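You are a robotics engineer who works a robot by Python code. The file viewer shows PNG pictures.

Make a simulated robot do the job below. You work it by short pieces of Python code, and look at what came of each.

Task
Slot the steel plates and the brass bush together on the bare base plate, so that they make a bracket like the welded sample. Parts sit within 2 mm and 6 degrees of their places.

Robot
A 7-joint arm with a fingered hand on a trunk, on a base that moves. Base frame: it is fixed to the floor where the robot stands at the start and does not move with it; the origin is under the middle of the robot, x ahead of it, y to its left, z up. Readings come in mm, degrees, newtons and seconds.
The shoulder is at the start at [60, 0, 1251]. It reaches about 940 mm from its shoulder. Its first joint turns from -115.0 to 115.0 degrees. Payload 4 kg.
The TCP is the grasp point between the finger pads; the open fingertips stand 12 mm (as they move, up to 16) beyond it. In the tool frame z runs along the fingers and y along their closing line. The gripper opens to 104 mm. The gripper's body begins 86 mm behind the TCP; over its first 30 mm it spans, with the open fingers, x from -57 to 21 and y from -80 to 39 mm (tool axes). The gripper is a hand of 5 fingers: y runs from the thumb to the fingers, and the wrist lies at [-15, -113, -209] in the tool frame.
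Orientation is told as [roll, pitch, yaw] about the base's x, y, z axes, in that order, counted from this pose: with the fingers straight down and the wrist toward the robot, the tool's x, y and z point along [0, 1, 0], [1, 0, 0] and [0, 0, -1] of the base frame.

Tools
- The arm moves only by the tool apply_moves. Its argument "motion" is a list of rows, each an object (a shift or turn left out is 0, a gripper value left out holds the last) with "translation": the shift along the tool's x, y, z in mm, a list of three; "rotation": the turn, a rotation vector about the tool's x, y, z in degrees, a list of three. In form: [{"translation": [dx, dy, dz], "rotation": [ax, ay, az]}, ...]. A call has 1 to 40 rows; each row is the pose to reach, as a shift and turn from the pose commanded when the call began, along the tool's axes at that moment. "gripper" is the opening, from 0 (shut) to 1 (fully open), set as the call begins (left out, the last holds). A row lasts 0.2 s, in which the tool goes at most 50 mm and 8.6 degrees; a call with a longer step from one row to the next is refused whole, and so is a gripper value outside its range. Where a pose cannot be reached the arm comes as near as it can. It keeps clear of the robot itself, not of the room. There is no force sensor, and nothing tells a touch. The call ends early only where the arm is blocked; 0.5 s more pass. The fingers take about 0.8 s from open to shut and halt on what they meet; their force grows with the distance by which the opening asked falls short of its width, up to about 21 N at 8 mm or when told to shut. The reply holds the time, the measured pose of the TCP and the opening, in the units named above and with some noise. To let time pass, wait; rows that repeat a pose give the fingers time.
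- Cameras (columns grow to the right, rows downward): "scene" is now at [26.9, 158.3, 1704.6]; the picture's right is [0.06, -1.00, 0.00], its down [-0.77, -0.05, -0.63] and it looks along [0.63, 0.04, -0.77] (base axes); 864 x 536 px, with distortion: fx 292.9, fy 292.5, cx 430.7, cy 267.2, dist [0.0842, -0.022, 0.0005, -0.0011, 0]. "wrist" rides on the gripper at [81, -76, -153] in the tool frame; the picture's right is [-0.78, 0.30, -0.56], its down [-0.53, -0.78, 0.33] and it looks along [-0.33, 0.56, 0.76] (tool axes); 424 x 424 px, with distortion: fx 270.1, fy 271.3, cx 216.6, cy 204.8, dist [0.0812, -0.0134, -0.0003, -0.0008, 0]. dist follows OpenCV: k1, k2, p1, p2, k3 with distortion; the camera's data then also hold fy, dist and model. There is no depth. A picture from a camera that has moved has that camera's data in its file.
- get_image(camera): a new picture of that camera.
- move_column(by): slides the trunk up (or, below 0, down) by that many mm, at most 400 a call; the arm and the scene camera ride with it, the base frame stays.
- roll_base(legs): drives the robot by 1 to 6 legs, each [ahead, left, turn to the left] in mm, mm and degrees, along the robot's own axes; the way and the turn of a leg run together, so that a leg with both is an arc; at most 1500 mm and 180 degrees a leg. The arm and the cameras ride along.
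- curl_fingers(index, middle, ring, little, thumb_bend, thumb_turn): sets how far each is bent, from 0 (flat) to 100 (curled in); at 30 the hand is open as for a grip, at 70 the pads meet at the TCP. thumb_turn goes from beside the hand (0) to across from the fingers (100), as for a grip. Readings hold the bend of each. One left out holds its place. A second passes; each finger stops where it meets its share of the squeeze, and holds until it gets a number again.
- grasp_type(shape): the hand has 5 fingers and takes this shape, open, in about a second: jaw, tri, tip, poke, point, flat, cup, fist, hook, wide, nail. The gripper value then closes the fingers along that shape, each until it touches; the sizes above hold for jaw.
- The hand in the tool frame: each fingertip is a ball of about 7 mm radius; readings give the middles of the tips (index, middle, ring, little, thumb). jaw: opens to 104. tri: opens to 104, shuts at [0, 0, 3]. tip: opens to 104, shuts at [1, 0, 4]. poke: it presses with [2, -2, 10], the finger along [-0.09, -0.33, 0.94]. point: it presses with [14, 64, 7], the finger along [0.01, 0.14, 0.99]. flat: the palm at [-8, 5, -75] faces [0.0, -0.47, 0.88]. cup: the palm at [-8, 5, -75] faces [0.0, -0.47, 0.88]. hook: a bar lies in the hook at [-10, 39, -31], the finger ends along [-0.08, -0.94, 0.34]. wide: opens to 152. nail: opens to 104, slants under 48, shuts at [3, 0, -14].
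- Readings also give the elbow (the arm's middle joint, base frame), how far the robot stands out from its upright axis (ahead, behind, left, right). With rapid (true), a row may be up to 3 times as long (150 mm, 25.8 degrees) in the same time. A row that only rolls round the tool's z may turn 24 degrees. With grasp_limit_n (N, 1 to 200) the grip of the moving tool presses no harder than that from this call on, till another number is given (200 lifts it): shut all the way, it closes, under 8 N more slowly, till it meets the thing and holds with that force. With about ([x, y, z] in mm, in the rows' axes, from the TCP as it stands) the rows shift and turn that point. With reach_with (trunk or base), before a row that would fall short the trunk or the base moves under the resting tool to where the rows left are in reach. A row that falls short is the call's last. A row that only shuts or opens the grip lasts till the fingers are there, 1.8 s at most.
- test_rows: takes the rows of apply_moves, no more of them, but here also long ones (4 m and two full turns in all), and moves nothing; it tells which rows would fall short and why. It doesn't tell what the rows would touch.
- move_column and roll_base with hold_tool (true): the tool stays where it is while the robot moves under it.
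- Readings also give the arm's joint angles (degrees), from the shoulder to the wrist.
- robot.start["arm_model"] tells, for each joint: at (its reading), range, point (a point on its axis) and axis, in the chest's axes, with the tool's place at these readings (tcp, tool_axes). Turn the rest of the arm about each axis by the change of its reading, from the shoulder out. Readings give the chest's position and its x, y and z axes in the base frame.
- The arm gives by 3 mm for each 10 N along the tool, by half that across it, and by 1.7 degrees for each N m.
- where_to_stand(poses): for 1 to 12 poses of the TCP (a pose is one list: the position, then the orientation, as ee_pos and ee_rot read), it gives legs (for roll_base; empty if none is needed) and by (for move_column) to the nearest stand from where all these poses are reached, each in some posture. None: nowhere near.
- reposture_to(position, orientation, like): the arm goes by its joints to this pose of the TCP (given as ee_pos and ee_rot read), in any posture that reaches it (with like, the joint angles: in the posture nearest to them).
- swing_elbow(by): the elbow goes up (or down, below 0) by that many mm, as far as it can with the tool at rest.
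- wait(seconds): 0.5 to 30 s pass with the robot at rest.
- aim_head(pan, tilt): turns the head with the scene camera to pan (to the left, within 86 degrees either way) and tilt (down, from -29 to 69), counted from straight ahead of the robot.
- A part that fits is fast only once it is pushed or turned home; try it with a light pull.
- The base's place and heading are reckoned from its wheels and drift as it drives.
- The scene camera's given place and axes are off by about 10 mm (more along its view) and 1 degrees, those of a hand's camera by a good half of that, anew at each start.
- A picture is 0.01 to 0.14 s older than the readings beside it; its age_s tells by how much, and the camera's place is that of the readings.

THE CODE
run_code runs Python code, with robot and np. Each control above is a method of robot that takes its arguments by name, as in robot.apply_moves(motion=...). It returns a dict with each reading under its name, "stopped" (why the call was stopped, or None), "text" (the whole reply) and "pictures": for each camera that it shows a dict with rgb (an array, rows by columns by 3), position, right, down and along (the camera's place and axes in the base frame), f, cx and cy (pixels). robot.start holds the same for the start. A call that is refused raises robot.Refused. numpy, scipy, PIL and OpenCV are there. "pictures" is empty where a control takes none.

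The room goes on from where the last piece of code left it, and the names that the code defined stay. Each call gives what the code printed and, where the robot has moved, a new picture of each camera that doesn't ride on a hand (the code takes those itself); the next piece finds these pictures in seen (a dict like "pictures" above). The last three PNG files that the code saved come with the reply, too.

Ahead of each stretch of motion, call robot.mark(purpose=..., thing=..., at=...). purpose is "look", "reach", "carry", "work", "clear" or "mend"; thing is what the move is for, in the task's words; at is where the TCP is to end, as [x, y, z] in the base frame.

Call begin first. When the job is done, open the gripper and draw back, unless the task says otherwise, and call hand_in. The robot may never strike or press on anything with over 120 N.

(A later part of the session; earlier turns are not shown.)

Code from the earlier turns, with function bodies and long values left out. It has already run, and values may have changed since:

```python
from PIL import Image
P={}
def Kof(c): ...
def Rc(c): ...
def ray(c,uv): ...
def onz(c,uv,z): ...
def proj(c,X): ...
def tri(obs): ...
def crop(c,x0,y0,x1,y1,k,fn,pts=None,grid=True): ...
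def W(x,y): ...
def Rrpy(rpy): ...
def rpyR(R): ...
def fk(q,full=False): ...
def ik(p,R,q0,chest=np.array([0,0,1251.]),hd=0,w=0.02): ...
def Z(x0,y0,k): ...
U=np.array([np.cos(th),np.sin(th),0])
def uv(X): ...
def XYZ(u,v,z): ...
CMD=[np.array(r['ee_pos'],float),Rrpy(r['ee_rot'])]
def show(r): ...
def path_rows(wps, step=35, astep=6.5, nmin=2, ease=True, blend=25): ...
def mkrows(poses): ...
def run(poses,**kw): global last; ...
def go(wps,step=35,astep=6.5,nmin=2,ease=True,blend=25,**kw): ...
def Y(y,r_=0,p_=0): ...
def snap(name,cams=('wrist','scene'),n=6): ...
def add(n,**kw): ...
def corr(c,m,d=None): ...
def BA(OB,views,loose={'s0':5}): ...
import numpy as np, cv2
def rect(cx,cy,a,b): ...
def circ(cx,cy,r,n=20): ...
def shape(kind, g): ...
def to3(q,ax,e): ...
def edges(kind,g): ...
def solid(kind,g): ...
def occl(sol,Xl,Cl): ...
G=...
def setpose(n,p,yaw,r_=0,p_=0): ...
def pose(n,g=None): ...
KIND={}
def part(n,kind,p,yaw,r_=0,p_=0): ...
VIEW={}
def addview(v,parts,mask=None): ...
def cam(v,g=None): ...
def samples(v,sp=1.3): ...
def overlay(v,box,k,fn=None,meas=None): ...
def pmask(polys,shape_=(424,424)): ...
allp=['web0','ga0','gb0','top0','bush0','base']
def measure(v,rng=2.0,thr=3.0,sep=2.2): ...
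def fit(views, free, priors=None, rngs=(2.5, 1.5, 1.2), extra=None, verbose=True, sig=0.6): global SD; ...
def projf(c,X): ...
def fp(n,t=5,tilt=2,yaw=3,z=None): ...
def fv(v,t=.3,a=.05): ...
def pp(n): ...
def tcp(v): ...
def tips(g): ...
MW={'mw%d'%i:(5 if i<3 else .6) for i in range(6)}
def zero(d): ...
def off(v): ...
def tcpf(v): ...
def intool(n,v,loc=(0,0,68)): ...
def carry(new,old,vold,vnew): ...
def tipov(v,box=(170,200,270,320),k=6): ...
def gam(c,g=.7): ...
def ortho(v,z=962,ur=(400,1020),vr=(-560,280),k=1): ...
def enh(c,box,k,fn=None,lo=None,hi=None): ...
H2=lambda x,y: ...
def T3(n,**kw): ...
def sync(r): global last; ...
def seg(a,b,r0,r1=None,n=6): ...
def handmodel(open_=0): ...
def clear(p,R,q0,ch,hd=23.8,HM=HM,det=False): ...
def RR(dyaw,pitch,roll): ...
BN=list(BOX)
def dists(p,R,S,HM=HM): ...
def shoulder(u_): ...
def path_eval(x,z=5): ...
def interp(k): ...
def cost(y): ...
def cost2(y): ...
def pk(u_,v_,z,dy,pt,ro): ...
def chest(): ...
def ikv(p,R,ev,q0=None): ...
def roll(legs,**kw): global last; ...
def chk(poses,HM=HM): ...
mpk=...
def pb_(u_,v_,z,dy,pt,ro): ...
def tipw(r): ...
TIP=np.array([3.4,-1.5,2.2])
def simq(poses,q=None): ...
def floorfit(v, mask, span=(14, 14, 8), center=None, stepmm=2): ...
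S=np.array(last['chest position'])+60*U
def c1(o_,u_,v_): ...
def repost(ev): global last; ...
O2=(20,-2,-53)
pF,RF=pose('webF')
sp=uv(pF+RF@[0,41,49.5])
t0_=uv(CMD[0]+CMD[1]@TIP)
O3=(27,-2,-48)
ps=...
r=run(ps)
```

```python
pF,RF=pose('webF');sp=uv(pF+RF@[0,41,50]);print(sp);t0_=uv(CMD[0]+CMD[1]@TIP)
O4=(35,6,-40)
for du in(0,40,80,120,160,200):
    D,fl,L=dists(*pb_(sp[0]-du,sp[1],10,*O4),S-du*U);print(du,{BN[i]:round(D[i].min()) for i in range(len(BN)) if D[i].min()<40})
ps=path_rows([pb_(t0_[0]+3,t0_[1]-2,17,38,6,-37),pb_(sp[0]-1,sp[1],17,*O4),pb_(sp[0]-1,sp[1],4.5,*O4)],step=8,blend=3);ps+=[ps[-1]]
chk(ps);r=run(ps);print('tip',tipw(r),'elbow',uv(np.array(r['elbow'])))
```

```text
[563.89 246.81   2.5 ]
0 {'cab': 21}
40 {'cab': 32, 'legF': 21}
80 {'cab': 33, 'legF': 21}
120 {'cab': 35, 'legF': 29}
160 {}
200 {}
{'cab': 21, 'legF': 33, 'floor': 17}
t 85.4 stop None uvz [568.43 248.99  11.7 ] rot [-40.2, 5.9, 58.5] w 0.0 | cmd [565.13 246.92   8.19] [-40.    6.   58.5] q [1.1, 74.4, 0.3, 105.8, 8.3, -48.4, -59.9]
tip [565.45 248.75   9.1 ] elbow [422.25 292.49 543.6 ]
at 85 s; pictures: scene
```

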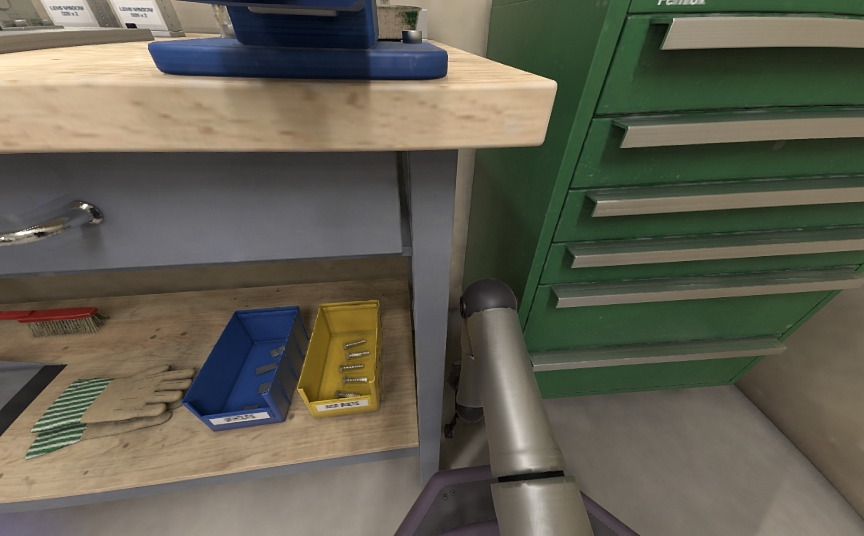

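```python
robot.mark(purpose='mend',thing='draw the fallen steel web plate out of the gap',at=(CMD[0]-150*U).tolist())
r=roll([[-150,0,0]]);print('tip',tipw(r),r['fingertips'][0])
snap('23')
floorfit('w23',mpk,span=(16,16,9),center=pose('webF')[0]+XYZ(-146,3,0))
Image.fromarray(np.hstack([enh(P['w23'],(110,150,300,424),4,None,0,200),overlay('w23',(110,150,300,424),4)])).save('a.png')
```

```text
t 87.0 stop None uvz [417.9  244.87  11.8 ] rot [-40.3, 5.6, 58.4] w 0.0 | cmd [414.6  242.8    8.19] [-40.    6.   58.1] q [1.2, 74.6, 0.3, 105.6, 8.1, -48.6, -59.8]
base [-129.5   296.53  449.  ] 23.5 elbow [267.14 288.62 544.5 ]
tip [416.12 244.35   8.17] [2.9, -1.4, 2.5]
{'w23': (333, 0.22)}
com [459.06 241.82   2.5 ] top dir 95.51204230943596 tip in plate [-6.11 43.01 51.1 ]
at 87 s; pictures: scene, a.png
```

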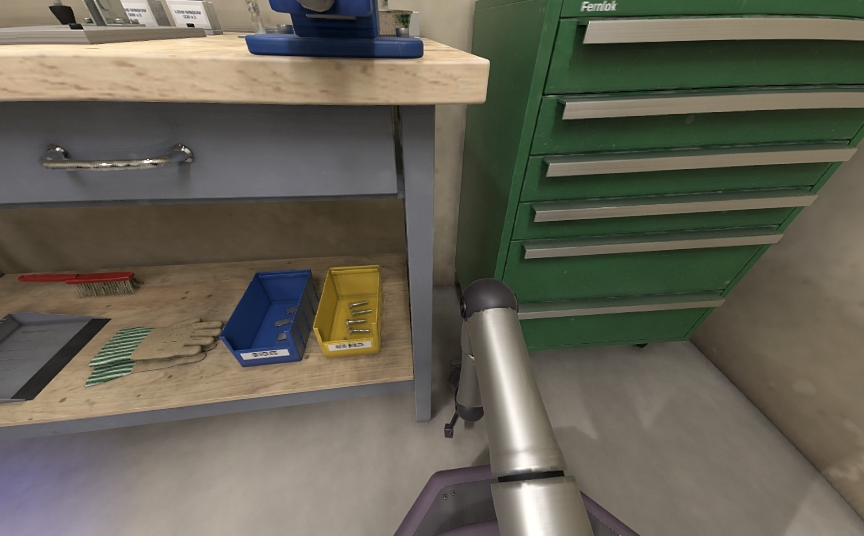

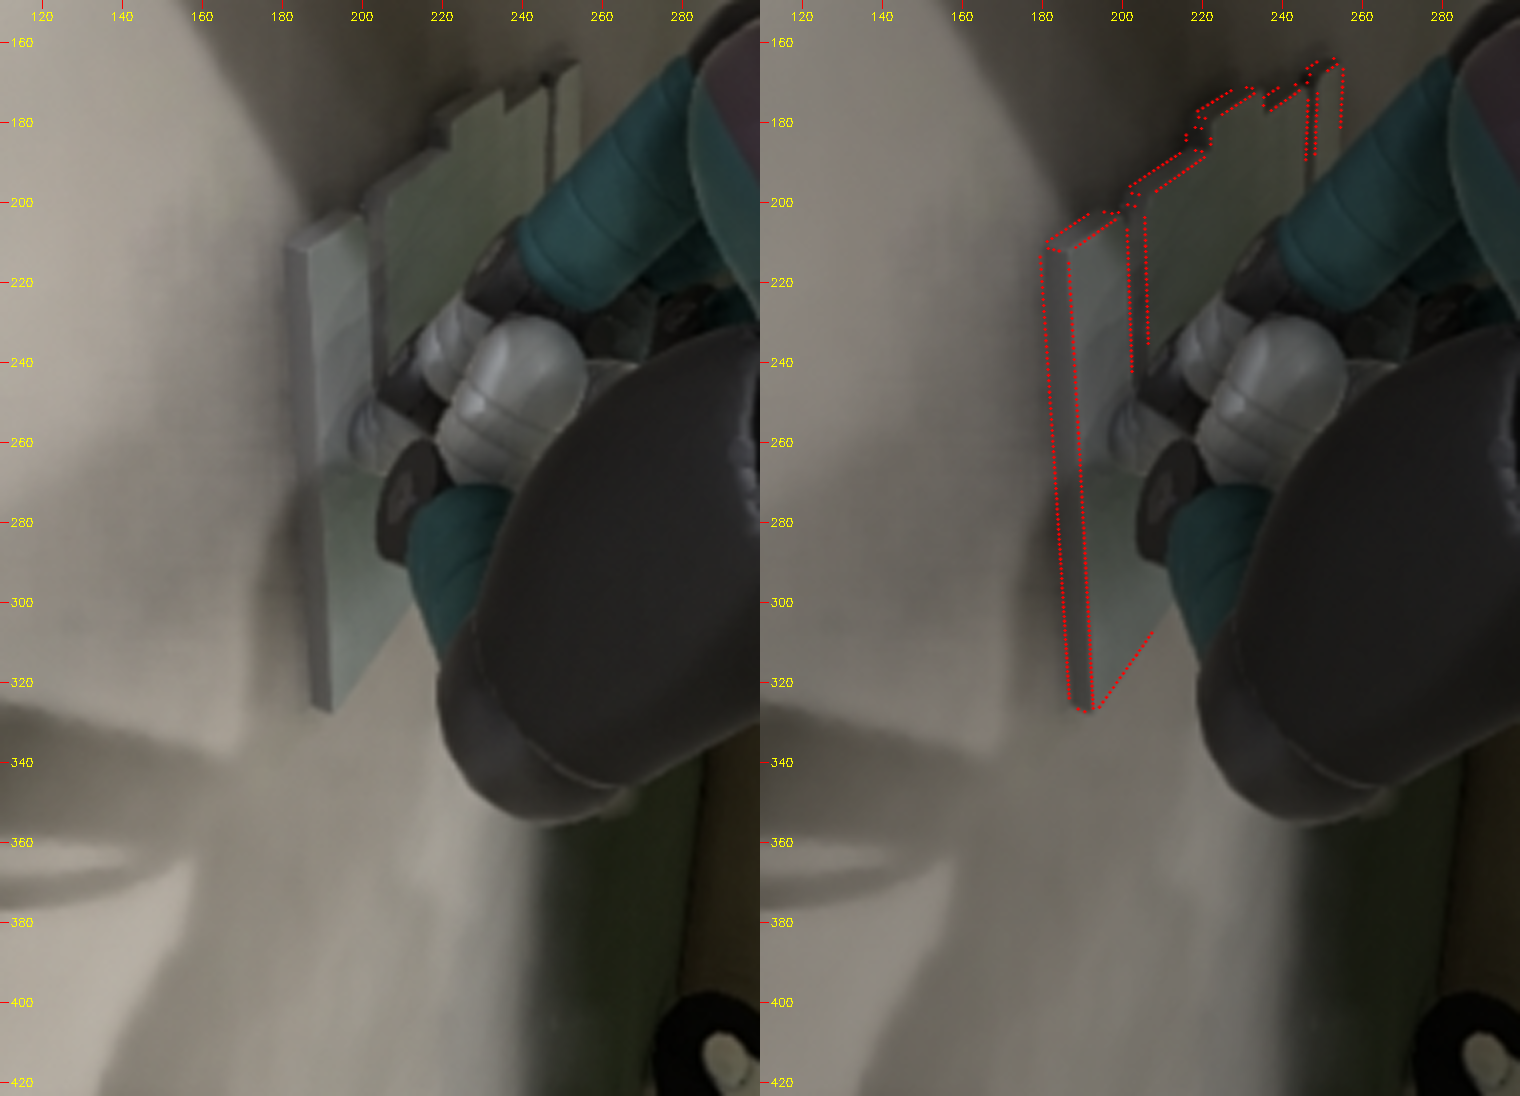

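```python
robot.mark(purpose='mend',thing='draw the fallen steel web plate out of the gap',at=(CMD[0]-290*U).tolist())
r=roll([[-290,0,0]]);print('tip',tipw(r),r['fingertips'][0])
snap('24')
floorfit('w24',mpk,span=(16,16,9),center=pose('webF')[0]+XYZ(-290,-3,0))
Image.fromarray(np.hstack([enh(P['w24'],(110,150,300,424),4,None,0,200),overlay('w24',(110,150,300,424),4)])).save('a.png')
```

```text
t 90.1 stop None uvz [121.75 245.4   13.2 ] rot [-40.3, 5.7, 58.1] w 0.0 | cmd [118.45 243.34   8.19] [-40.    6.   58.1] q [1.1, 74.3, 0.3, 105.8, 8.2, -48.5, -59.8]
base [-423.64  297.93  450.  ] 23.5 elbow [-24.9  289.32 544.2 ]
tip [119.38 244.72   9.86] [2.9, -2.0, 2.2]
{'w24': (363, 0.2)}
com [162.84 238.72   2.5 ] top dir 99.20279164249494 tip in plate [-7.81 42.66 54.37]
at 90 s; pictures: scene, a.png
```

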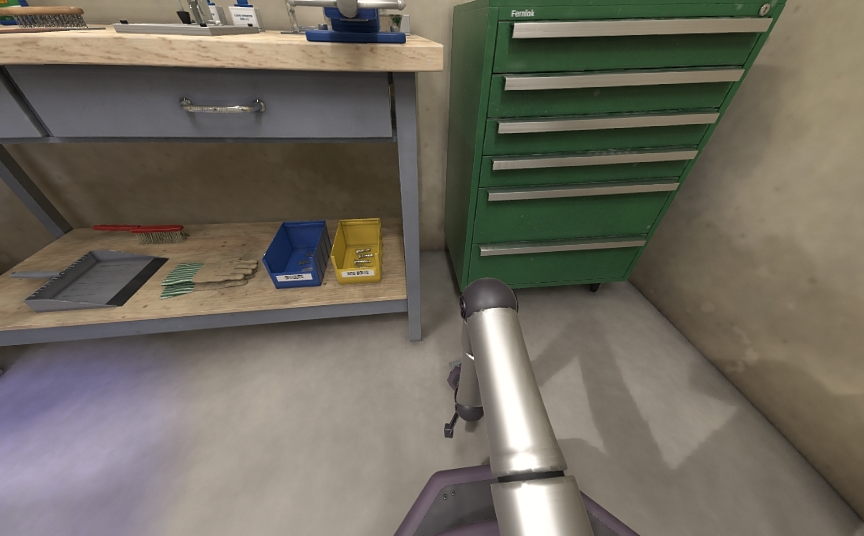

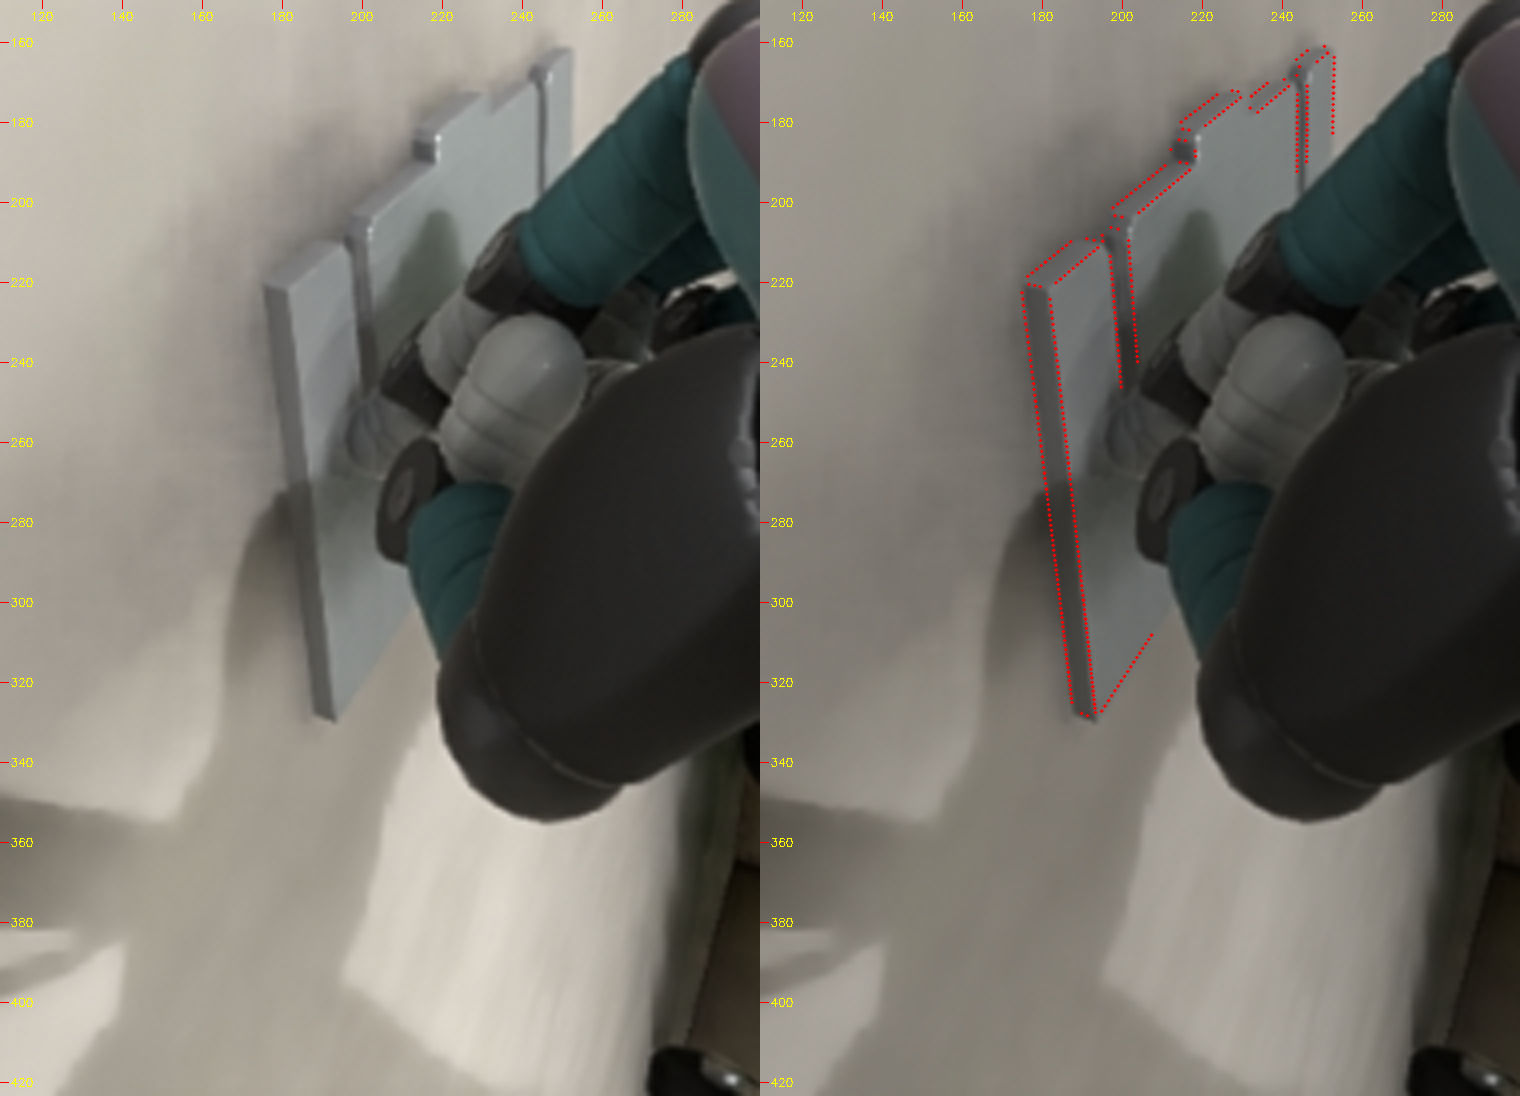

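```python
CMD[1]=Rrpy([-40,6,58.3])
pF,RF=pose('webF');yawF=G['webF.rz']-90
T=pF+RF@[0,0,72];T[2]=60
robot.mark(purpose='mend',thing='pick the steel web plate up from the floor',at=T.tolist())
r=go([(CMD[0]+[0,0,25],CMD[1]),(T,Y(yawF))],step=30,blend=8)
r=robot.grasp_type(shape='tip');last=r;print(r['fingertips'],r['bend'],r['gripper_width'])
r=robot.curl_fingers(index=18,thumb_bend=18);last=r;print(r['fingertips'],r['bend'],r['gripper_width'],r['shape'])
snap('25');enh(P['w25'],(0,0,424,424),2,'b.png');
```

```text
t 92.7 stop None uvz [161.89 267.75  65.4 ] rot [-0.4, -0.6, 32.5] w 0.0 | cmd [158.36 266.36  60.  ] [ 0.   0.  32.7] q [25.7, 65.9, 21.1, 99.2, 2.8, -17.1, -34.7]
[[0.5, 49.9, 4.9], [-9.1, -3.9, -46.6], [-25.5, -7.2, -55.0], [-36.0, -8.1, -62.5], [1.4, -54.4, 3.1]] [34.0, 93.0, 95.0, 96.0, 34.0, 98.0] 94.5
[[6.8, 65.4, 0.5], [-9.1, -3.9, -46.6], [-25.5, -7.2, -55.0], [-36.0, -8.1, -62.5], [-1.0, -68.9, -1.5]] [25.0, 93.0, 95.0, 96.0, 25.0, 97.0] 119.8 fingers
at 95 s; pictures: scene, b.png
```

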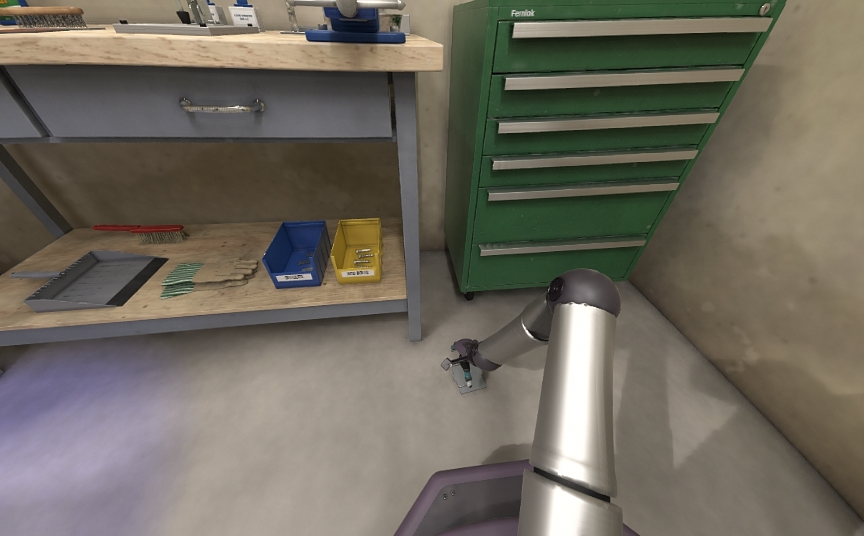

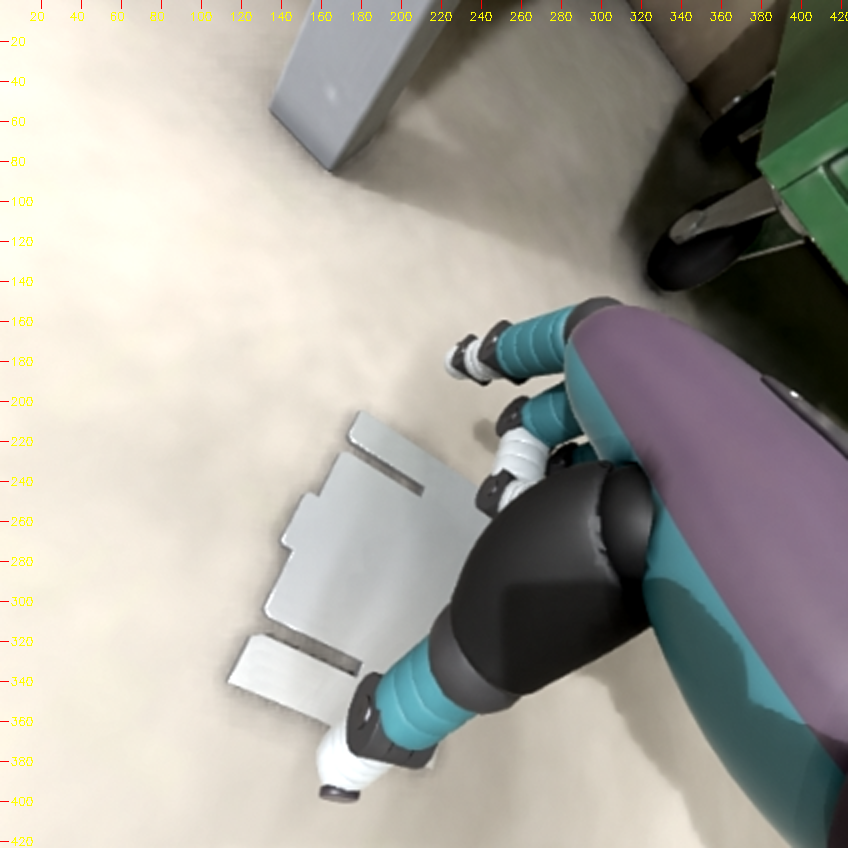

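```python
r=robot.wait(seconds=0.5);last=r;show(r);print(r['fingertips'],r['bend'],r['gripper_width'])
snap('26',('wrist',))
mwide=pmask([[(218,172),(245,158),(300,145),(424,190),(424,424),(380,424),(320,320),(262,358),(222,366),(215,388),(185,402),(155,402),(155,370),(178,333),(212,315),(222,290),(237,260),(232,240),(246,200),(222,192)]])
floorfit('w26',mwide,span=(8,8,4.5))
enh(P['w26'],(0,0,424,424),2,'b.png');overlay('w26',(100,160,300,410),4,'a.png');print(uv(tcpf('w26')[0]),G['w26_2'])
```

```text
t 95.6 stop None uvz [161.89 267.75  65.3 ] rot [-0.4, -0.6, 32.5] w 123.8 | cmd [158.36 266.36  60.  ] [ 0.   0.  32.7] q [25.7, 65.9, 21.2, 99.2, 2.7, -17.1, -34.7]
[[7.0, 69.1, -1.9], [-9.1, -3.9, -46.6], [-25.5, -7.2, -55.0], [-36.0, -8.1, -62.5], [-1.0, -68.9, -1.5]] [22.0, 93.0, 95.0, 96.0, 25.0, 97.0] 123.8
{'w26': (187, 0.12)}
com [163.61 240.48   2.5 ] top dir 99.09773179569713 tip in plate [-64.41 -72.05  76.69]
[162.46 266.4   64.44] -2.7535475932778257
at 96 s; pictures: scene, b.png, a.png
```

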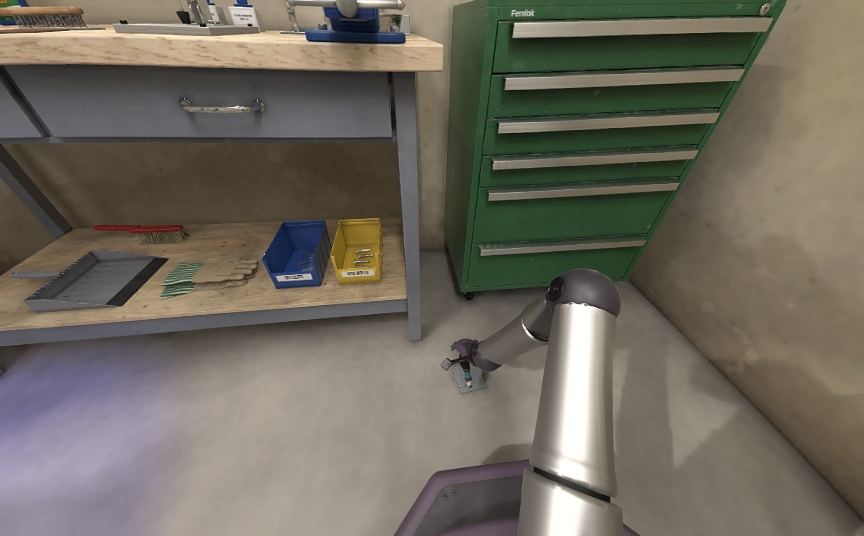

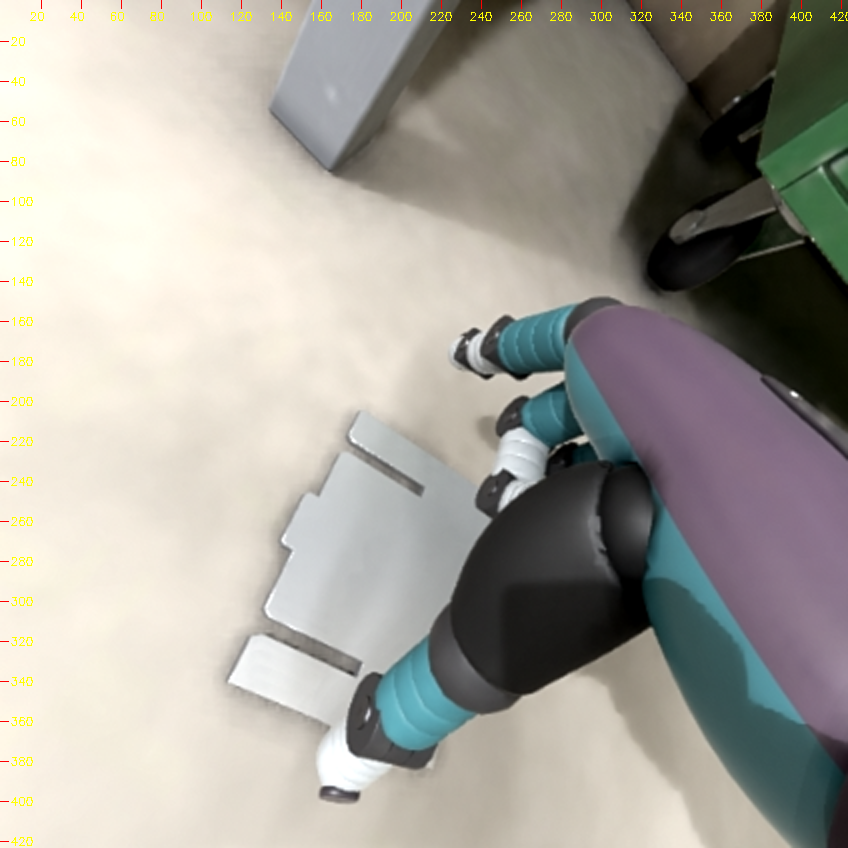

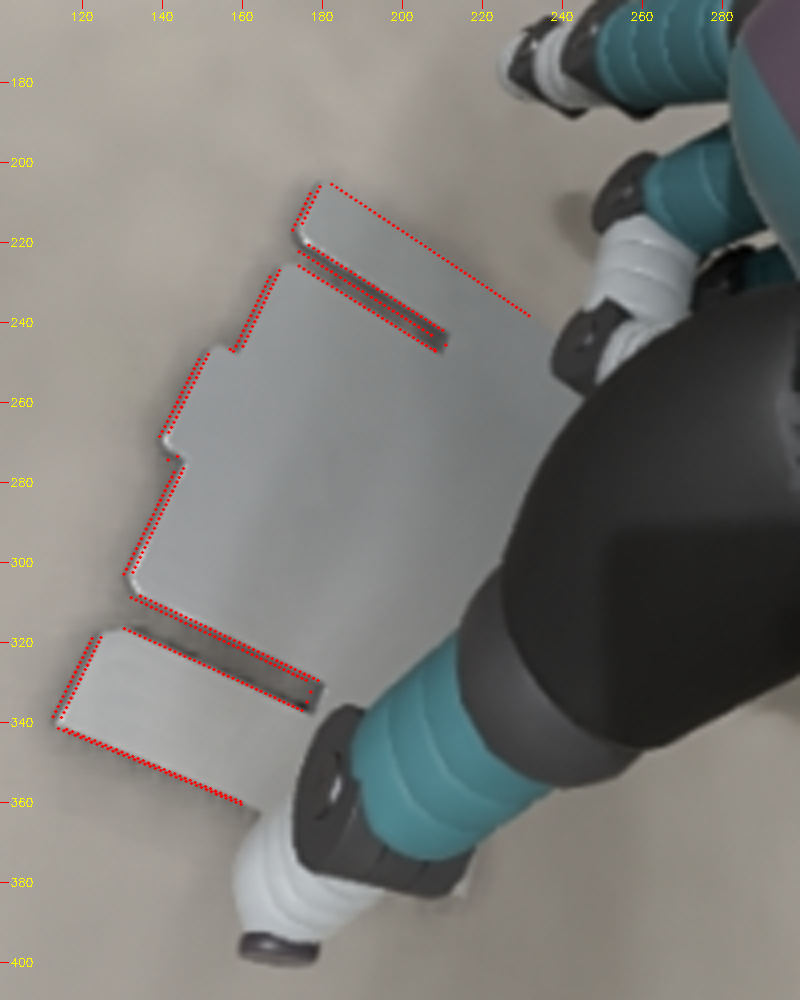

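```python
CMD[0]=(np.array(last['ee_pos'])+tcp('w26')[0])/2;CMD[1]=Rrpy([-.35,-.5,32.5])
r=robot.curl_fingers(index=12,thumb_bend=12);r=robot.wait(seconds=0.5);last=r;print(r['fingertips'],r['bend'],r['gripper_width'])
```

```text
[[10.7, 80.9, -9.2], [-9.1, -3.9, -46.6], [-25.5, -7.2, -55.0], [-36.0, -8.1, -62.5], [-1.0, -73.3, -4.6]] [12.0, 93.0, 95.0, 96.0, 17.0, 97.0] 139.0
at 97 s; pictures: scene
```

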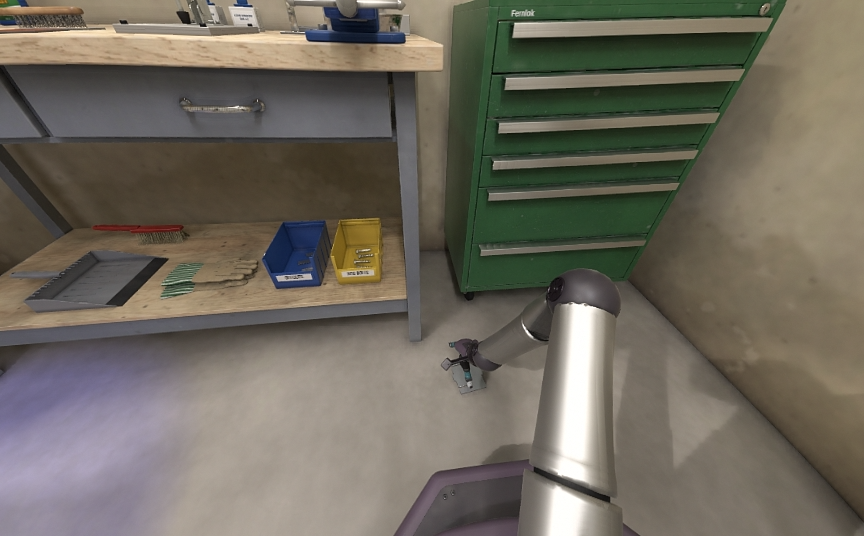

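```python
def clone(new,old):
    KIND[new]=KIND[old]
    for k in['x','y','z','rx','ry','rz']: G[new+'.'+k]=G[old+'.'+k]
clone('webFb','webF');part('webFa','web',XYZ(801.92,173.76,2.5),144.01,0,90)
for v in('w14','w15','w17'): VIEW[v]['parts']=['webFa']
for v in('w24','w26'): VIEW[v]['parts']=['webFb']
VIEW['w7']['parts']=['ga0','gb0']
G.update(bD=120,bW=140,bcx=-25,tt=5,bt=8,bsw=5.6,tsw=5.6,bhi=10,bhr=3.5,bgy=48.5,bgl=24.6,bsl=30.6,tsl=24.6,tgl=16.6)
vs=['w1','w2','w3','w4','w6','w7','w14','w15','w17','w24','w26']
fr={**MW};pri=zero(MW)
for v in vs: fr.update(fv(v,.7,.12));pri.update(zero(fv(v)))
for n in['web0','ga0','gb0']: fr.update(fp(n,10,0));G[n+'.rx']=0
for n in['top0','bush0','base']: fr.update(fp(n,10,0))
for n in['webFa','webFb']: fr.update(fp(n,10,0,z=1.));pri[n+'.z']=2.5
fr.update({k:1 for k in['bhi','bhr','bgy','bgl','bsl','bcx','H']})
M=fit(vs,fr,pri,extra=tips,verbose=1,rngs=(2.5,1.3))
print({k:(round(G[k],2),round(SD[k],2)) for k in list(MW)+['bhi','bhr','bgy','bgl','bsl','bcx','H']})
for n in allp+['webFa','webFb']: pp(n)
for v in vs: print(v,np.array([G[v+'_%d'%i] for i in range(6)]))
```

```text
{'w1': (581, 0.08), 'w2': (1058, 0.11), 'w3': (773, 0.12), 'w4': (709, 0.12), 'w6': (1052, 0.1), 'w7': (557, 0.11), 'w14': (120, 0.08), 'w15': (340, 0.12), 'w17': (292, 0.12), 'w24': (365, 0.21), 'w26': (186, 0.12)}
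{'mw0': (np.float64(3.62), np.float64(0.53)), 'mw1': (np.float64(2.0), np.float64(0.64)), 'mw2': (np.float64(2.89), np.float64(1.3)), 'mw3': (np.float64(0.2), np.float64(0.08)), 'mw4': (np.float64(-0.21), np.float64(0.06)), 'mw5': (np.float64(-0.33), np.float64(0.09)), 'bhi': (np.float64(10.86), np.float64(0.14)), 'bhr': (np.float64(3.96), np.float64(0.15)), 'bgy': (np.float64(48.37), np.float64(0.27)), 'bgl': (np.float64(23.84), np.float64(0.47)), 'bsl': (np.float64(30.57), np.float64(0.54)), 'bcx': (np.float64(-25.02), np.float64(0.13)), 'H': (np.float64(89.68), np.float64(0.17))}
web0 uvz [ 789.78 -172.16  975.57] rpy [ 0.   -0.19 20.26] sd [0.97 0.54 1.06 0.   0.   0.13]
ga0 uvz [ 733.48 -193.97  975.27] rpy [ 0.   -0.1  20.25] sd [0.97 0.54 1.04 0.   0.   0.12]
gb0 uvz [ 678.45 -190.8   975.51] rpy [ 0.   -0.08 20.28] sd [0.97 0.56 1.03 0.   0.   0.12]
top0 uvz [ 621.84 -162.64  983.09] rpy [ 0.    0.   20.22] sd [0.97 0.59 1.02 0.   0.   0.13]
bush0 uvz [ 540.   -158.08  994.01] rpy [ 0.   0.  19.4] sd [0.98 0.68 1.19 0.   0.   2.82]
base uvz [647.03  28.36 968.21] rpy [ 0.    0.   24.06] sd [1.03 0.66 1.03 0.   0.   0.12]
webFa uvz [804.61 171.57   2.69] rpy [  0.    90.   144.03] sd [1.37 0.81 0.61 0.   0.   0.16]
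webFb uvz [172.38 194.76   2.79] rpy [  0.    90.   122.74] sd [1.33 0.83 0.73 0.   0.   0.18]
w1 [ 0.06  0.    0.87  0.01 -0.04  0.04]
w2 [ 0.54  0.08 -0.64 -0.03 -0.01  0.02]
w3 [ 0.3   0.35  0.42 -0.03  0.02  0.02]
w4 [-0.88 -0.45  0.26  0.01 -0.06  0.03]
w6 [-0.31  0.8  -0.47  0.02  0.12 -0.06]
w7 [-0.02 -0.66 -0.57 -0.1  -0.07  0.01]
w14 [-0.06 -0.02 -0.13 -0.02  0.03  0.02]
w15 [ 0.03 -0.15 -0.14  0.05  0.04 -0.04]
w17 [0.01 0.17 0.17 0.07 0.07 0.03]
w24 [-0.25  0.57  0.08  0.07 -0.02  0.03]
w26 [ 0.24 -0.56 -0.22 -0.06  0.   -0.  ]
at 97 s; pictures: none, as the robot has not moved
```

```python
clone('webF','webFb');pF,RF=pose('webF');yawG=G['webF.rz']-90-3.4
Rg=Y(yawG);T=pF+RF@[0,0,70]-Rg@[3,0,0];T[2]=8.5
robot.mark(purpose='mend',thing='pick the steel web plate up from the floor',at=T.tolist())
r=go([(T+[0,0,25],Rg),(T,Rg)],step=14,blend=6)
r=robot.curl_fingers(index=22,thumb_bend=24);r=robot.wait(seconds=0.5);last=r;show(r);print(r['fingertips'],r['bend'],r['gripper_width'])
snap('27',('wrist',));floorfit('w27',mwide,span=(4,4,1.5))
def tipsin(v,n):
    p,R=tcpf(v);pn,Rn=pose(n);return (p+np.array(P[v]['rd']['fingertips'])[[0,4]]@R.T-pn)@Rn
print(tipsin('w27','webF'))
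overlay('w27',(100,140,300,410),4,'a.png');
```

```text
t 99.0 stop None uvz [160.8  258.96   8.5 ] rot [0.3, 0.0, 29.4] w 141.9 | cmd [161.45 260.87   8.5 ] [ 0.    0.   29.34] q [25.9, 74.8, 20.7, 93.9, 3.1, -20.3, -35.2]
t 100.8 stop None uvz [160.48 258.99   8.6 ] rot [0.4, 0.2, 29.3] w 119.4 | cmd [161.45 260.87   8.5 ] [ 0.    0.   29.34] q [25.9, 74.8, 20.7, 93.9, 3.2, -20.2, -35.2]
[[7.7, 69.9, -1.3], [-9.1, -3.9, -46.6], [-25.5, -7.2, -55.0], [-36.0, -8.1, -62.5], [0.3, -63.4, -0.1]] [22.0, 93.0, 95.0, 96.0, 18.0, 97.0] 119.4
{'w27': (369, 0.15)}
com [164.18 239.83   2.79] top dir 99.255605045986 tip in plate [ -7.6  -69.6   68.32]
[[ -7.6  -69.6   68.32]
 [ -6.88  63.91  68.99]]
at 101 s; pictures: scene, a.png
```

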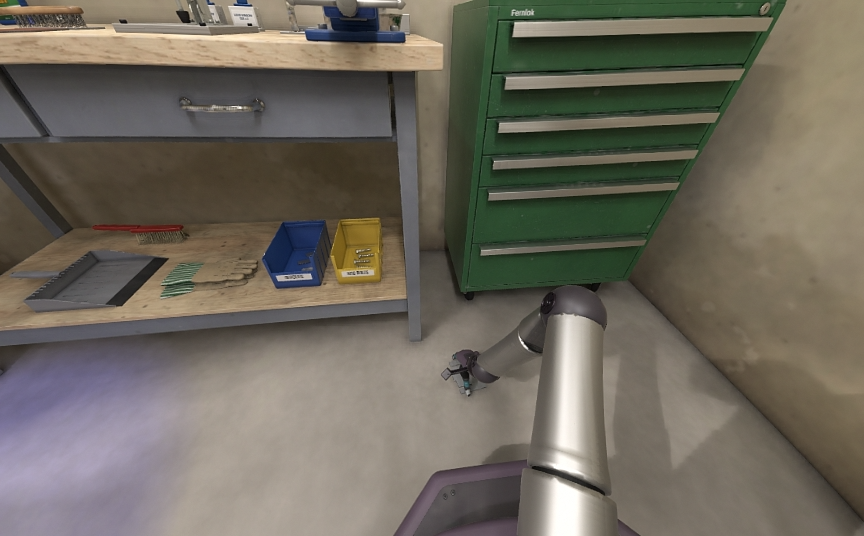

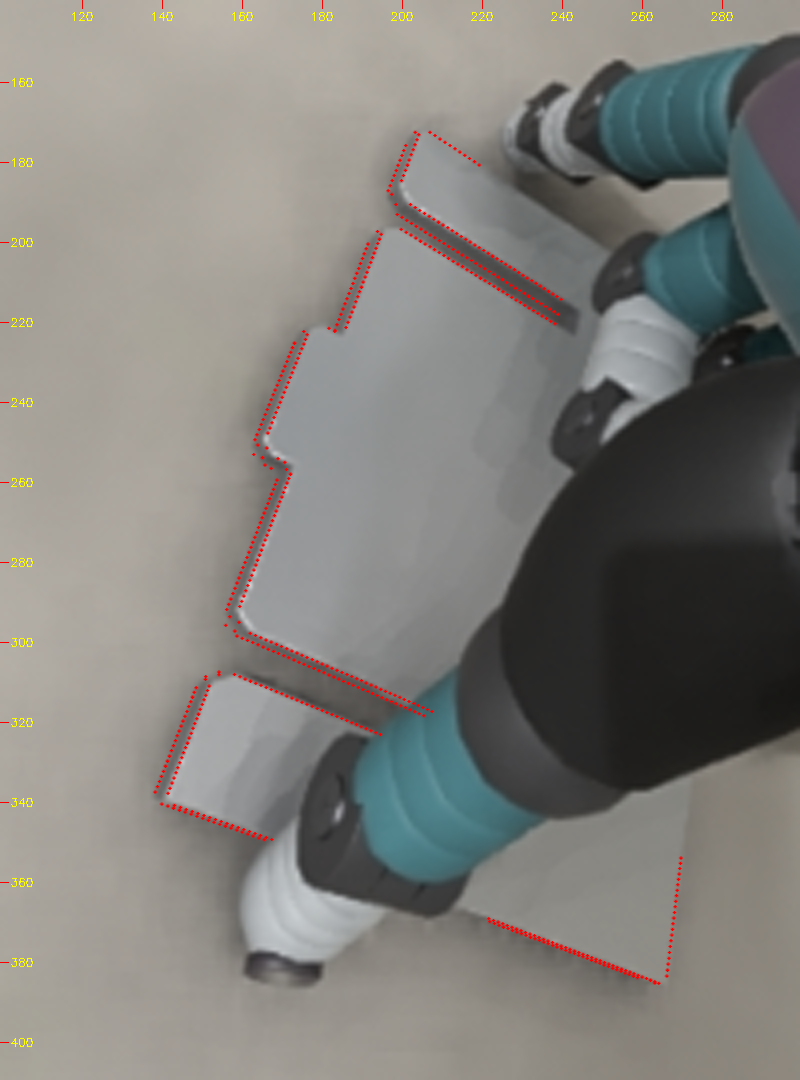

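```python
T2=CMD[0]+Rg@[0,-2.8,0];T3_=T2.copy();T3_[2]=1.0
r=run([(T2,Rg),(T2-[0,0,3.5],Rg),(T3_,Rg),(T3_,Rg)]);print(r['fingertips'])
r=robot.curl_fingers(index=40,thumb_bend=40);r=robot.wait(seconds=0.5);last=r;show(r);print(r['fingertips'],r['bend'],r['gripper_width'])
snap('28',('wrist',));floorfit('w28',mwide,span=(4,4,1.5));print(tipsin('w28','webF'))
overlay('w28',(100,140,300,410),4,'a.png');
```

```text
t 102.2 stop None uvz [158.86 260.02   4.2 ] rot [0.4, 0.6, 29.3] w 120.6 | cmd [158.67 260.59   1.  ] [ 0.    0.   29.34] q [25.5, 75.4, 20.3, 93.4, 3.4, -20.1, -35.1]
[[7.4, 71.4, -3.3], [-9.1, -3.9, -46.6], [-25.5, -7.2, -55.0], [-36.0, -8.1, -62.5], [-0.7, -64.0, -0.9]]
t 103.8 stop None uvz [161.36 261.01   4.4 ] rot [0.3, 0.1, 29.2] w 119.6 | cmd [158.67 260.59   1.  ] [ 0.    0.   29.34] q [25.8, 75.6, 20.6, 93.4, 3.0, -20.6, -35.1]
[[6.0, 67.1, -1.4], [-9.1, -3.9, -46.6], [-25.5, -7.2, -55.0], [-36.0, -8.1, -62.5], [-0.3, -67.1, -1.8]] [24.0, 93.0, 95.0, 96.0, 7.0, 97.0] 119.6
{'w28': (369, 0.14)}
com [166.47 240.5    2.79] top dir 99.24504171739432 tip in plate [ -3.34 -66.63  67.28]
[[ -3.34 -66.63  67.28]
 [ -3.75  67.7   69.25]]
at 104 s; pictures: scene, a.png
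```

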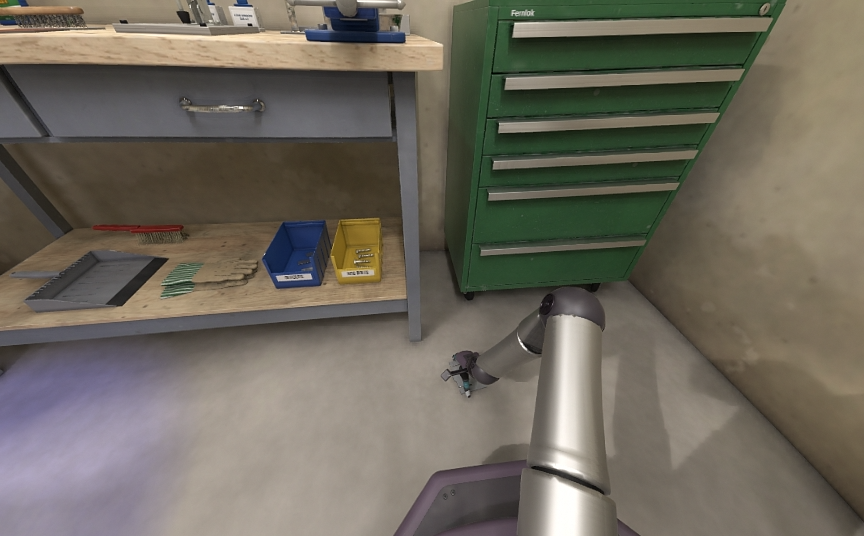

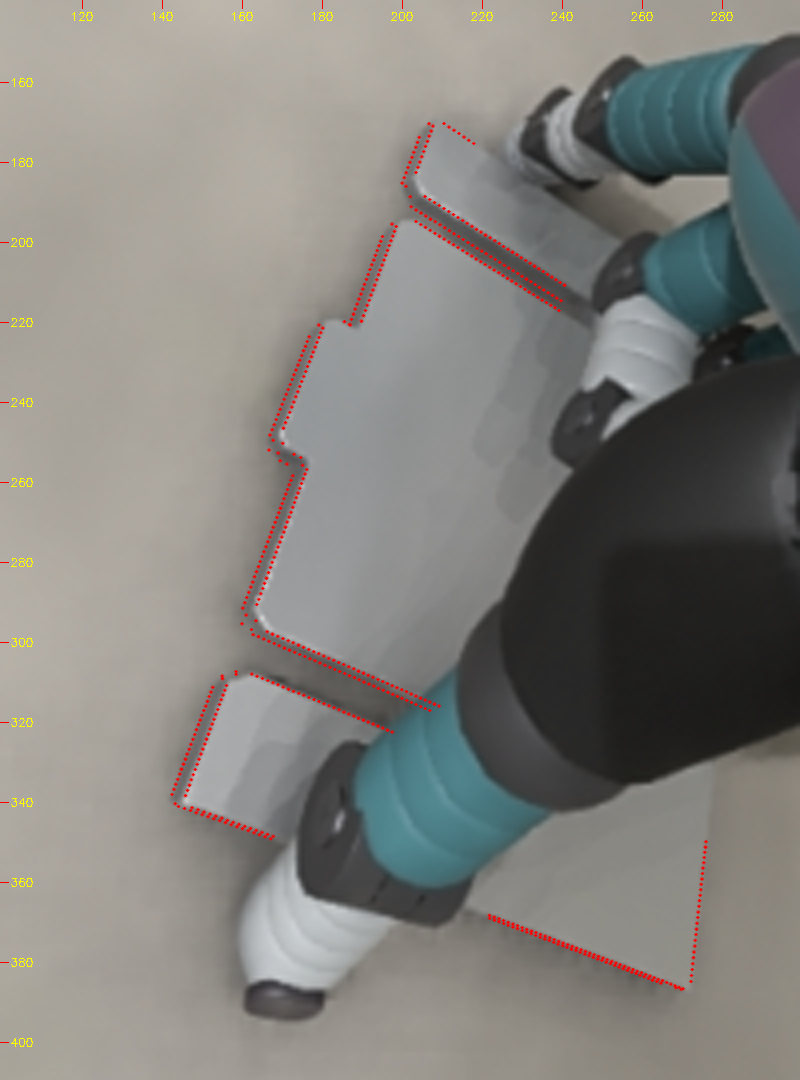

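```python
pF,RF=pose('webF');tdir=RF[:,2].copy();Tc=CMD[0].copy();Tc[2]=4.4;Rr=75.3
def arc(a):
    a=np.radians(a);return Tc+tdir*(Rr*(np.cos(a)-1)-4*np.sin(a))+np.array([0,0,Rr*np.sin(a)+4*(np.cos(a)-1)])
robot.mark(purpose='mend',thing='stand the steel web plate up',at=arc(20).tolist())
r=run([(arc(a),Rg) for a in(0,2,5,9,13,17,20)]);print(r['fingertips'],r['bend'],r['gripper_width'])
snap('29',('wrist',))
Image.fromarray(np.hstack([enh(P['w28'],(100,140,300,410),4),enh(P['w29'],(100,140,300,410),4)])).save('a.png')
```

```text
t 105.7 stop None uvz [158.87 254.78  30.  ] rot [0.5, 0.1, 29.3] w 115.1 | cmd [159.62 254.75  29.91] [ 0.    0.   29.34] q [26.8, 71.4, 20.8, 96.3, 3.1, -19.2, -34.7]
[[6.0, 61.3, 1.6], [-9.1, -3.9, -46.6], [-25.5, -7.2, -55.0], [-36.0, -8.1, -62.5], [-0.9, -69.3, -2.3]] [29.0, 93.0, 95.0, 96.0, 17.0, 97.0] 115.1
at 106 s; pictures: scene, a.png
```

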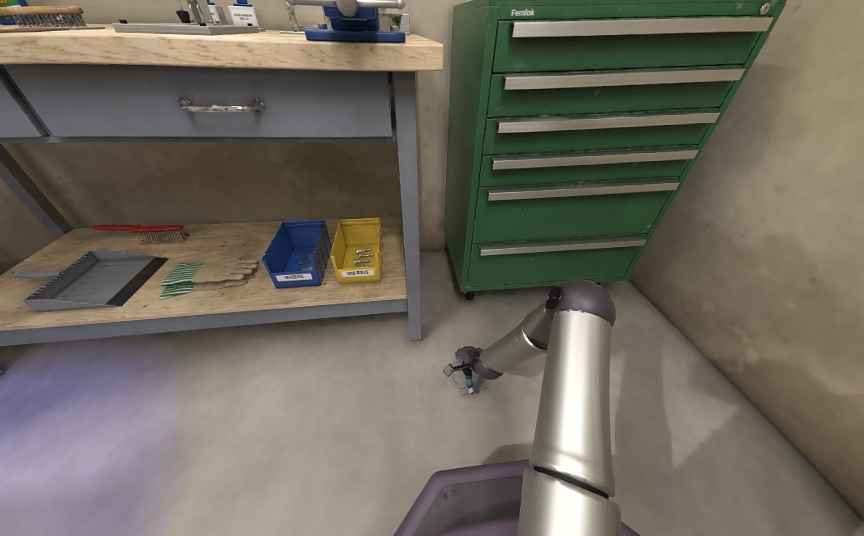

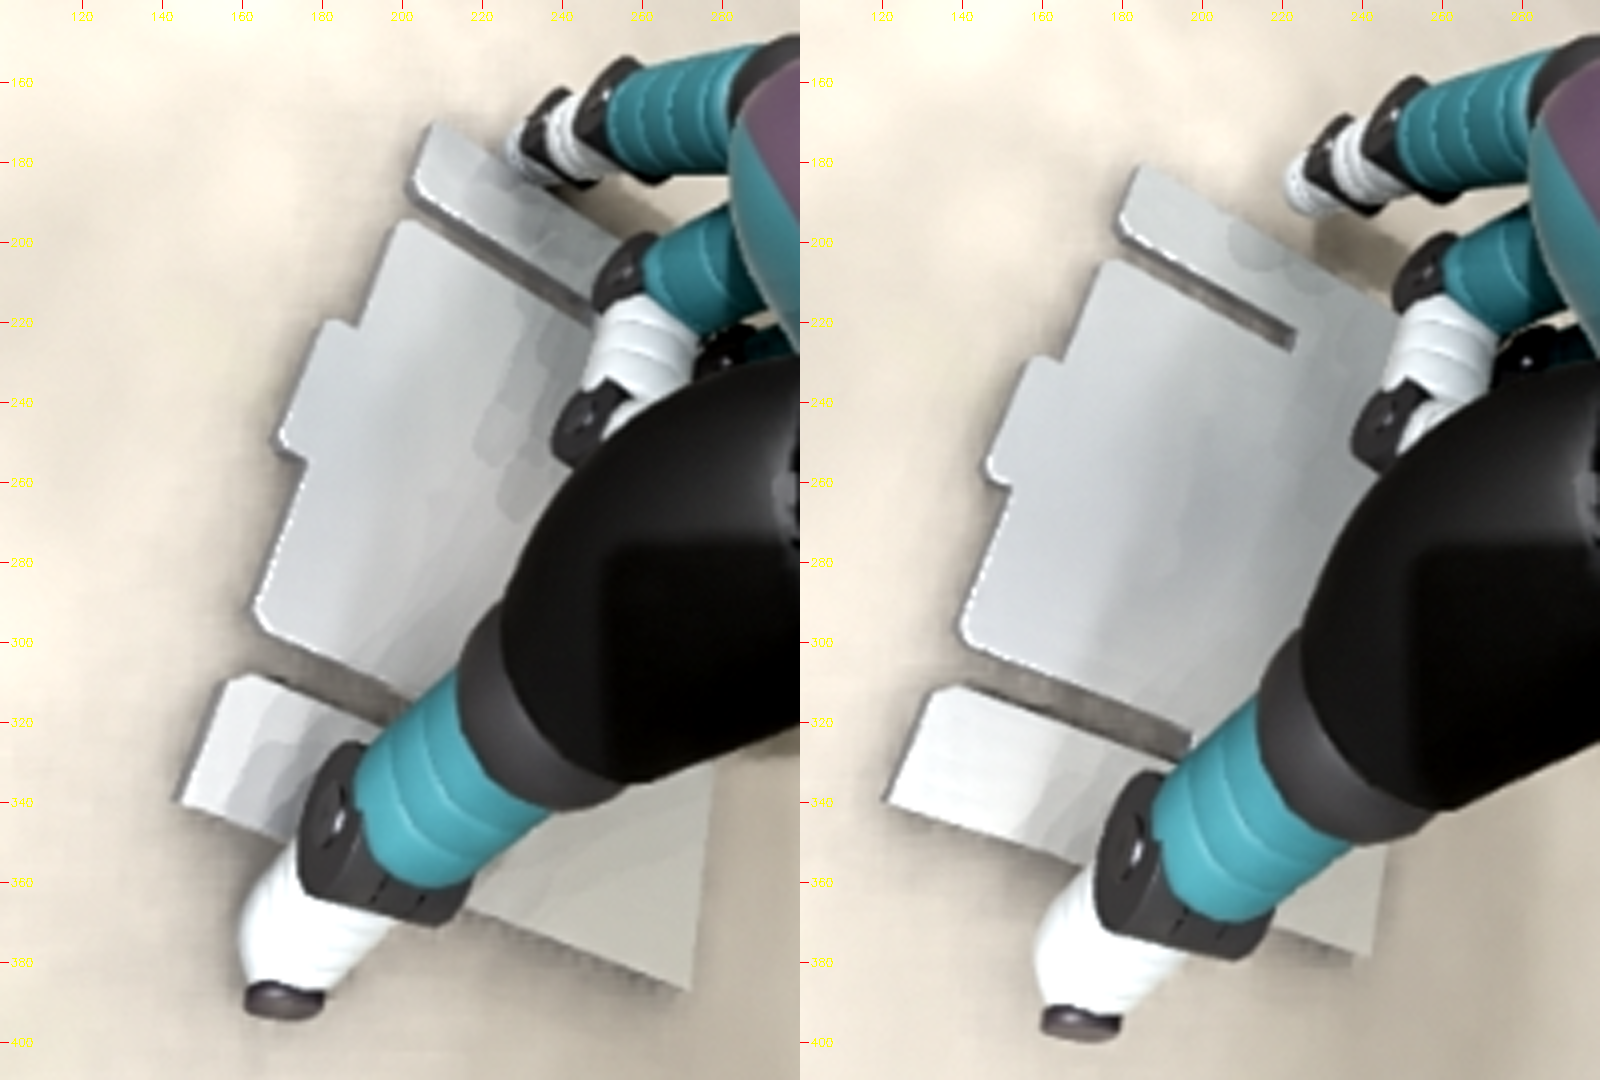

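```python
r=robot.grasp_type(shape='wide');r=robot.wait(seconds=.5);print(r['fingertips'],r['bend'],r['gripper_width'])
T=pF+RF@[0,0,72];T[2]=22;Rg=Y(G['webF.rz']-90)
robot.mark(purpose='mend',thing='pick the steel web plate up from the floor',at=T.tolist())
r=go([(T,Rg)],step=8,gripper=0.85);r=robot.wait(seconds=.5);last=r;print(r['fingertips'],r['bend'],r['gripper_width'])
snap('30',('wrist',));floorfit('w30',mwide,span=(6,6,3));print(tipsin('w30','webF'))
overlay('w30',(100,140,300,410),4,'a.png');
```

```text
[[5.3, 82.0, -14.0], [-10.1, 82.8, -13.5], [-27.8, 83.8, -17.0], [-45.1, 77.1, -37.3], [-0.3, -84.3, -15.0]] [14.0, 16.0, 13.0, 0.0, 0.0, 100.0] 151.3
t 108.3 stop None uvz [160.72 268.81  21.2 ] rot [0.3, 0.2, 32.6] w 130.4 | cmd [161.97 268.13  22.  ] [ 0.    0.   32.75] q [26.0, 72.9, 21.4, 95.0, 1.2, -18.4, -35.5]
[[5.7, 71.2, -4.7], [-11.5, 72.1, -4.2], [-27.7, 72.8, -8.4], [-42.7, 69.5, -27.9], [0.0, -71.7, -4.7]] [23.0, 23.0, 22.0, 14.0, 0.0, 100.0] 128.2
{'w30': (365, 0.16)}
com [160.63 238.77   2.79] top dir 100.60036323418896 tip in plate [-23.48 -76.79  76.94]
[[-23.48 -76.79  76.94]
 [-23.82  66.21  75.41]]
at 109 s; pictures: scene, a.png
```

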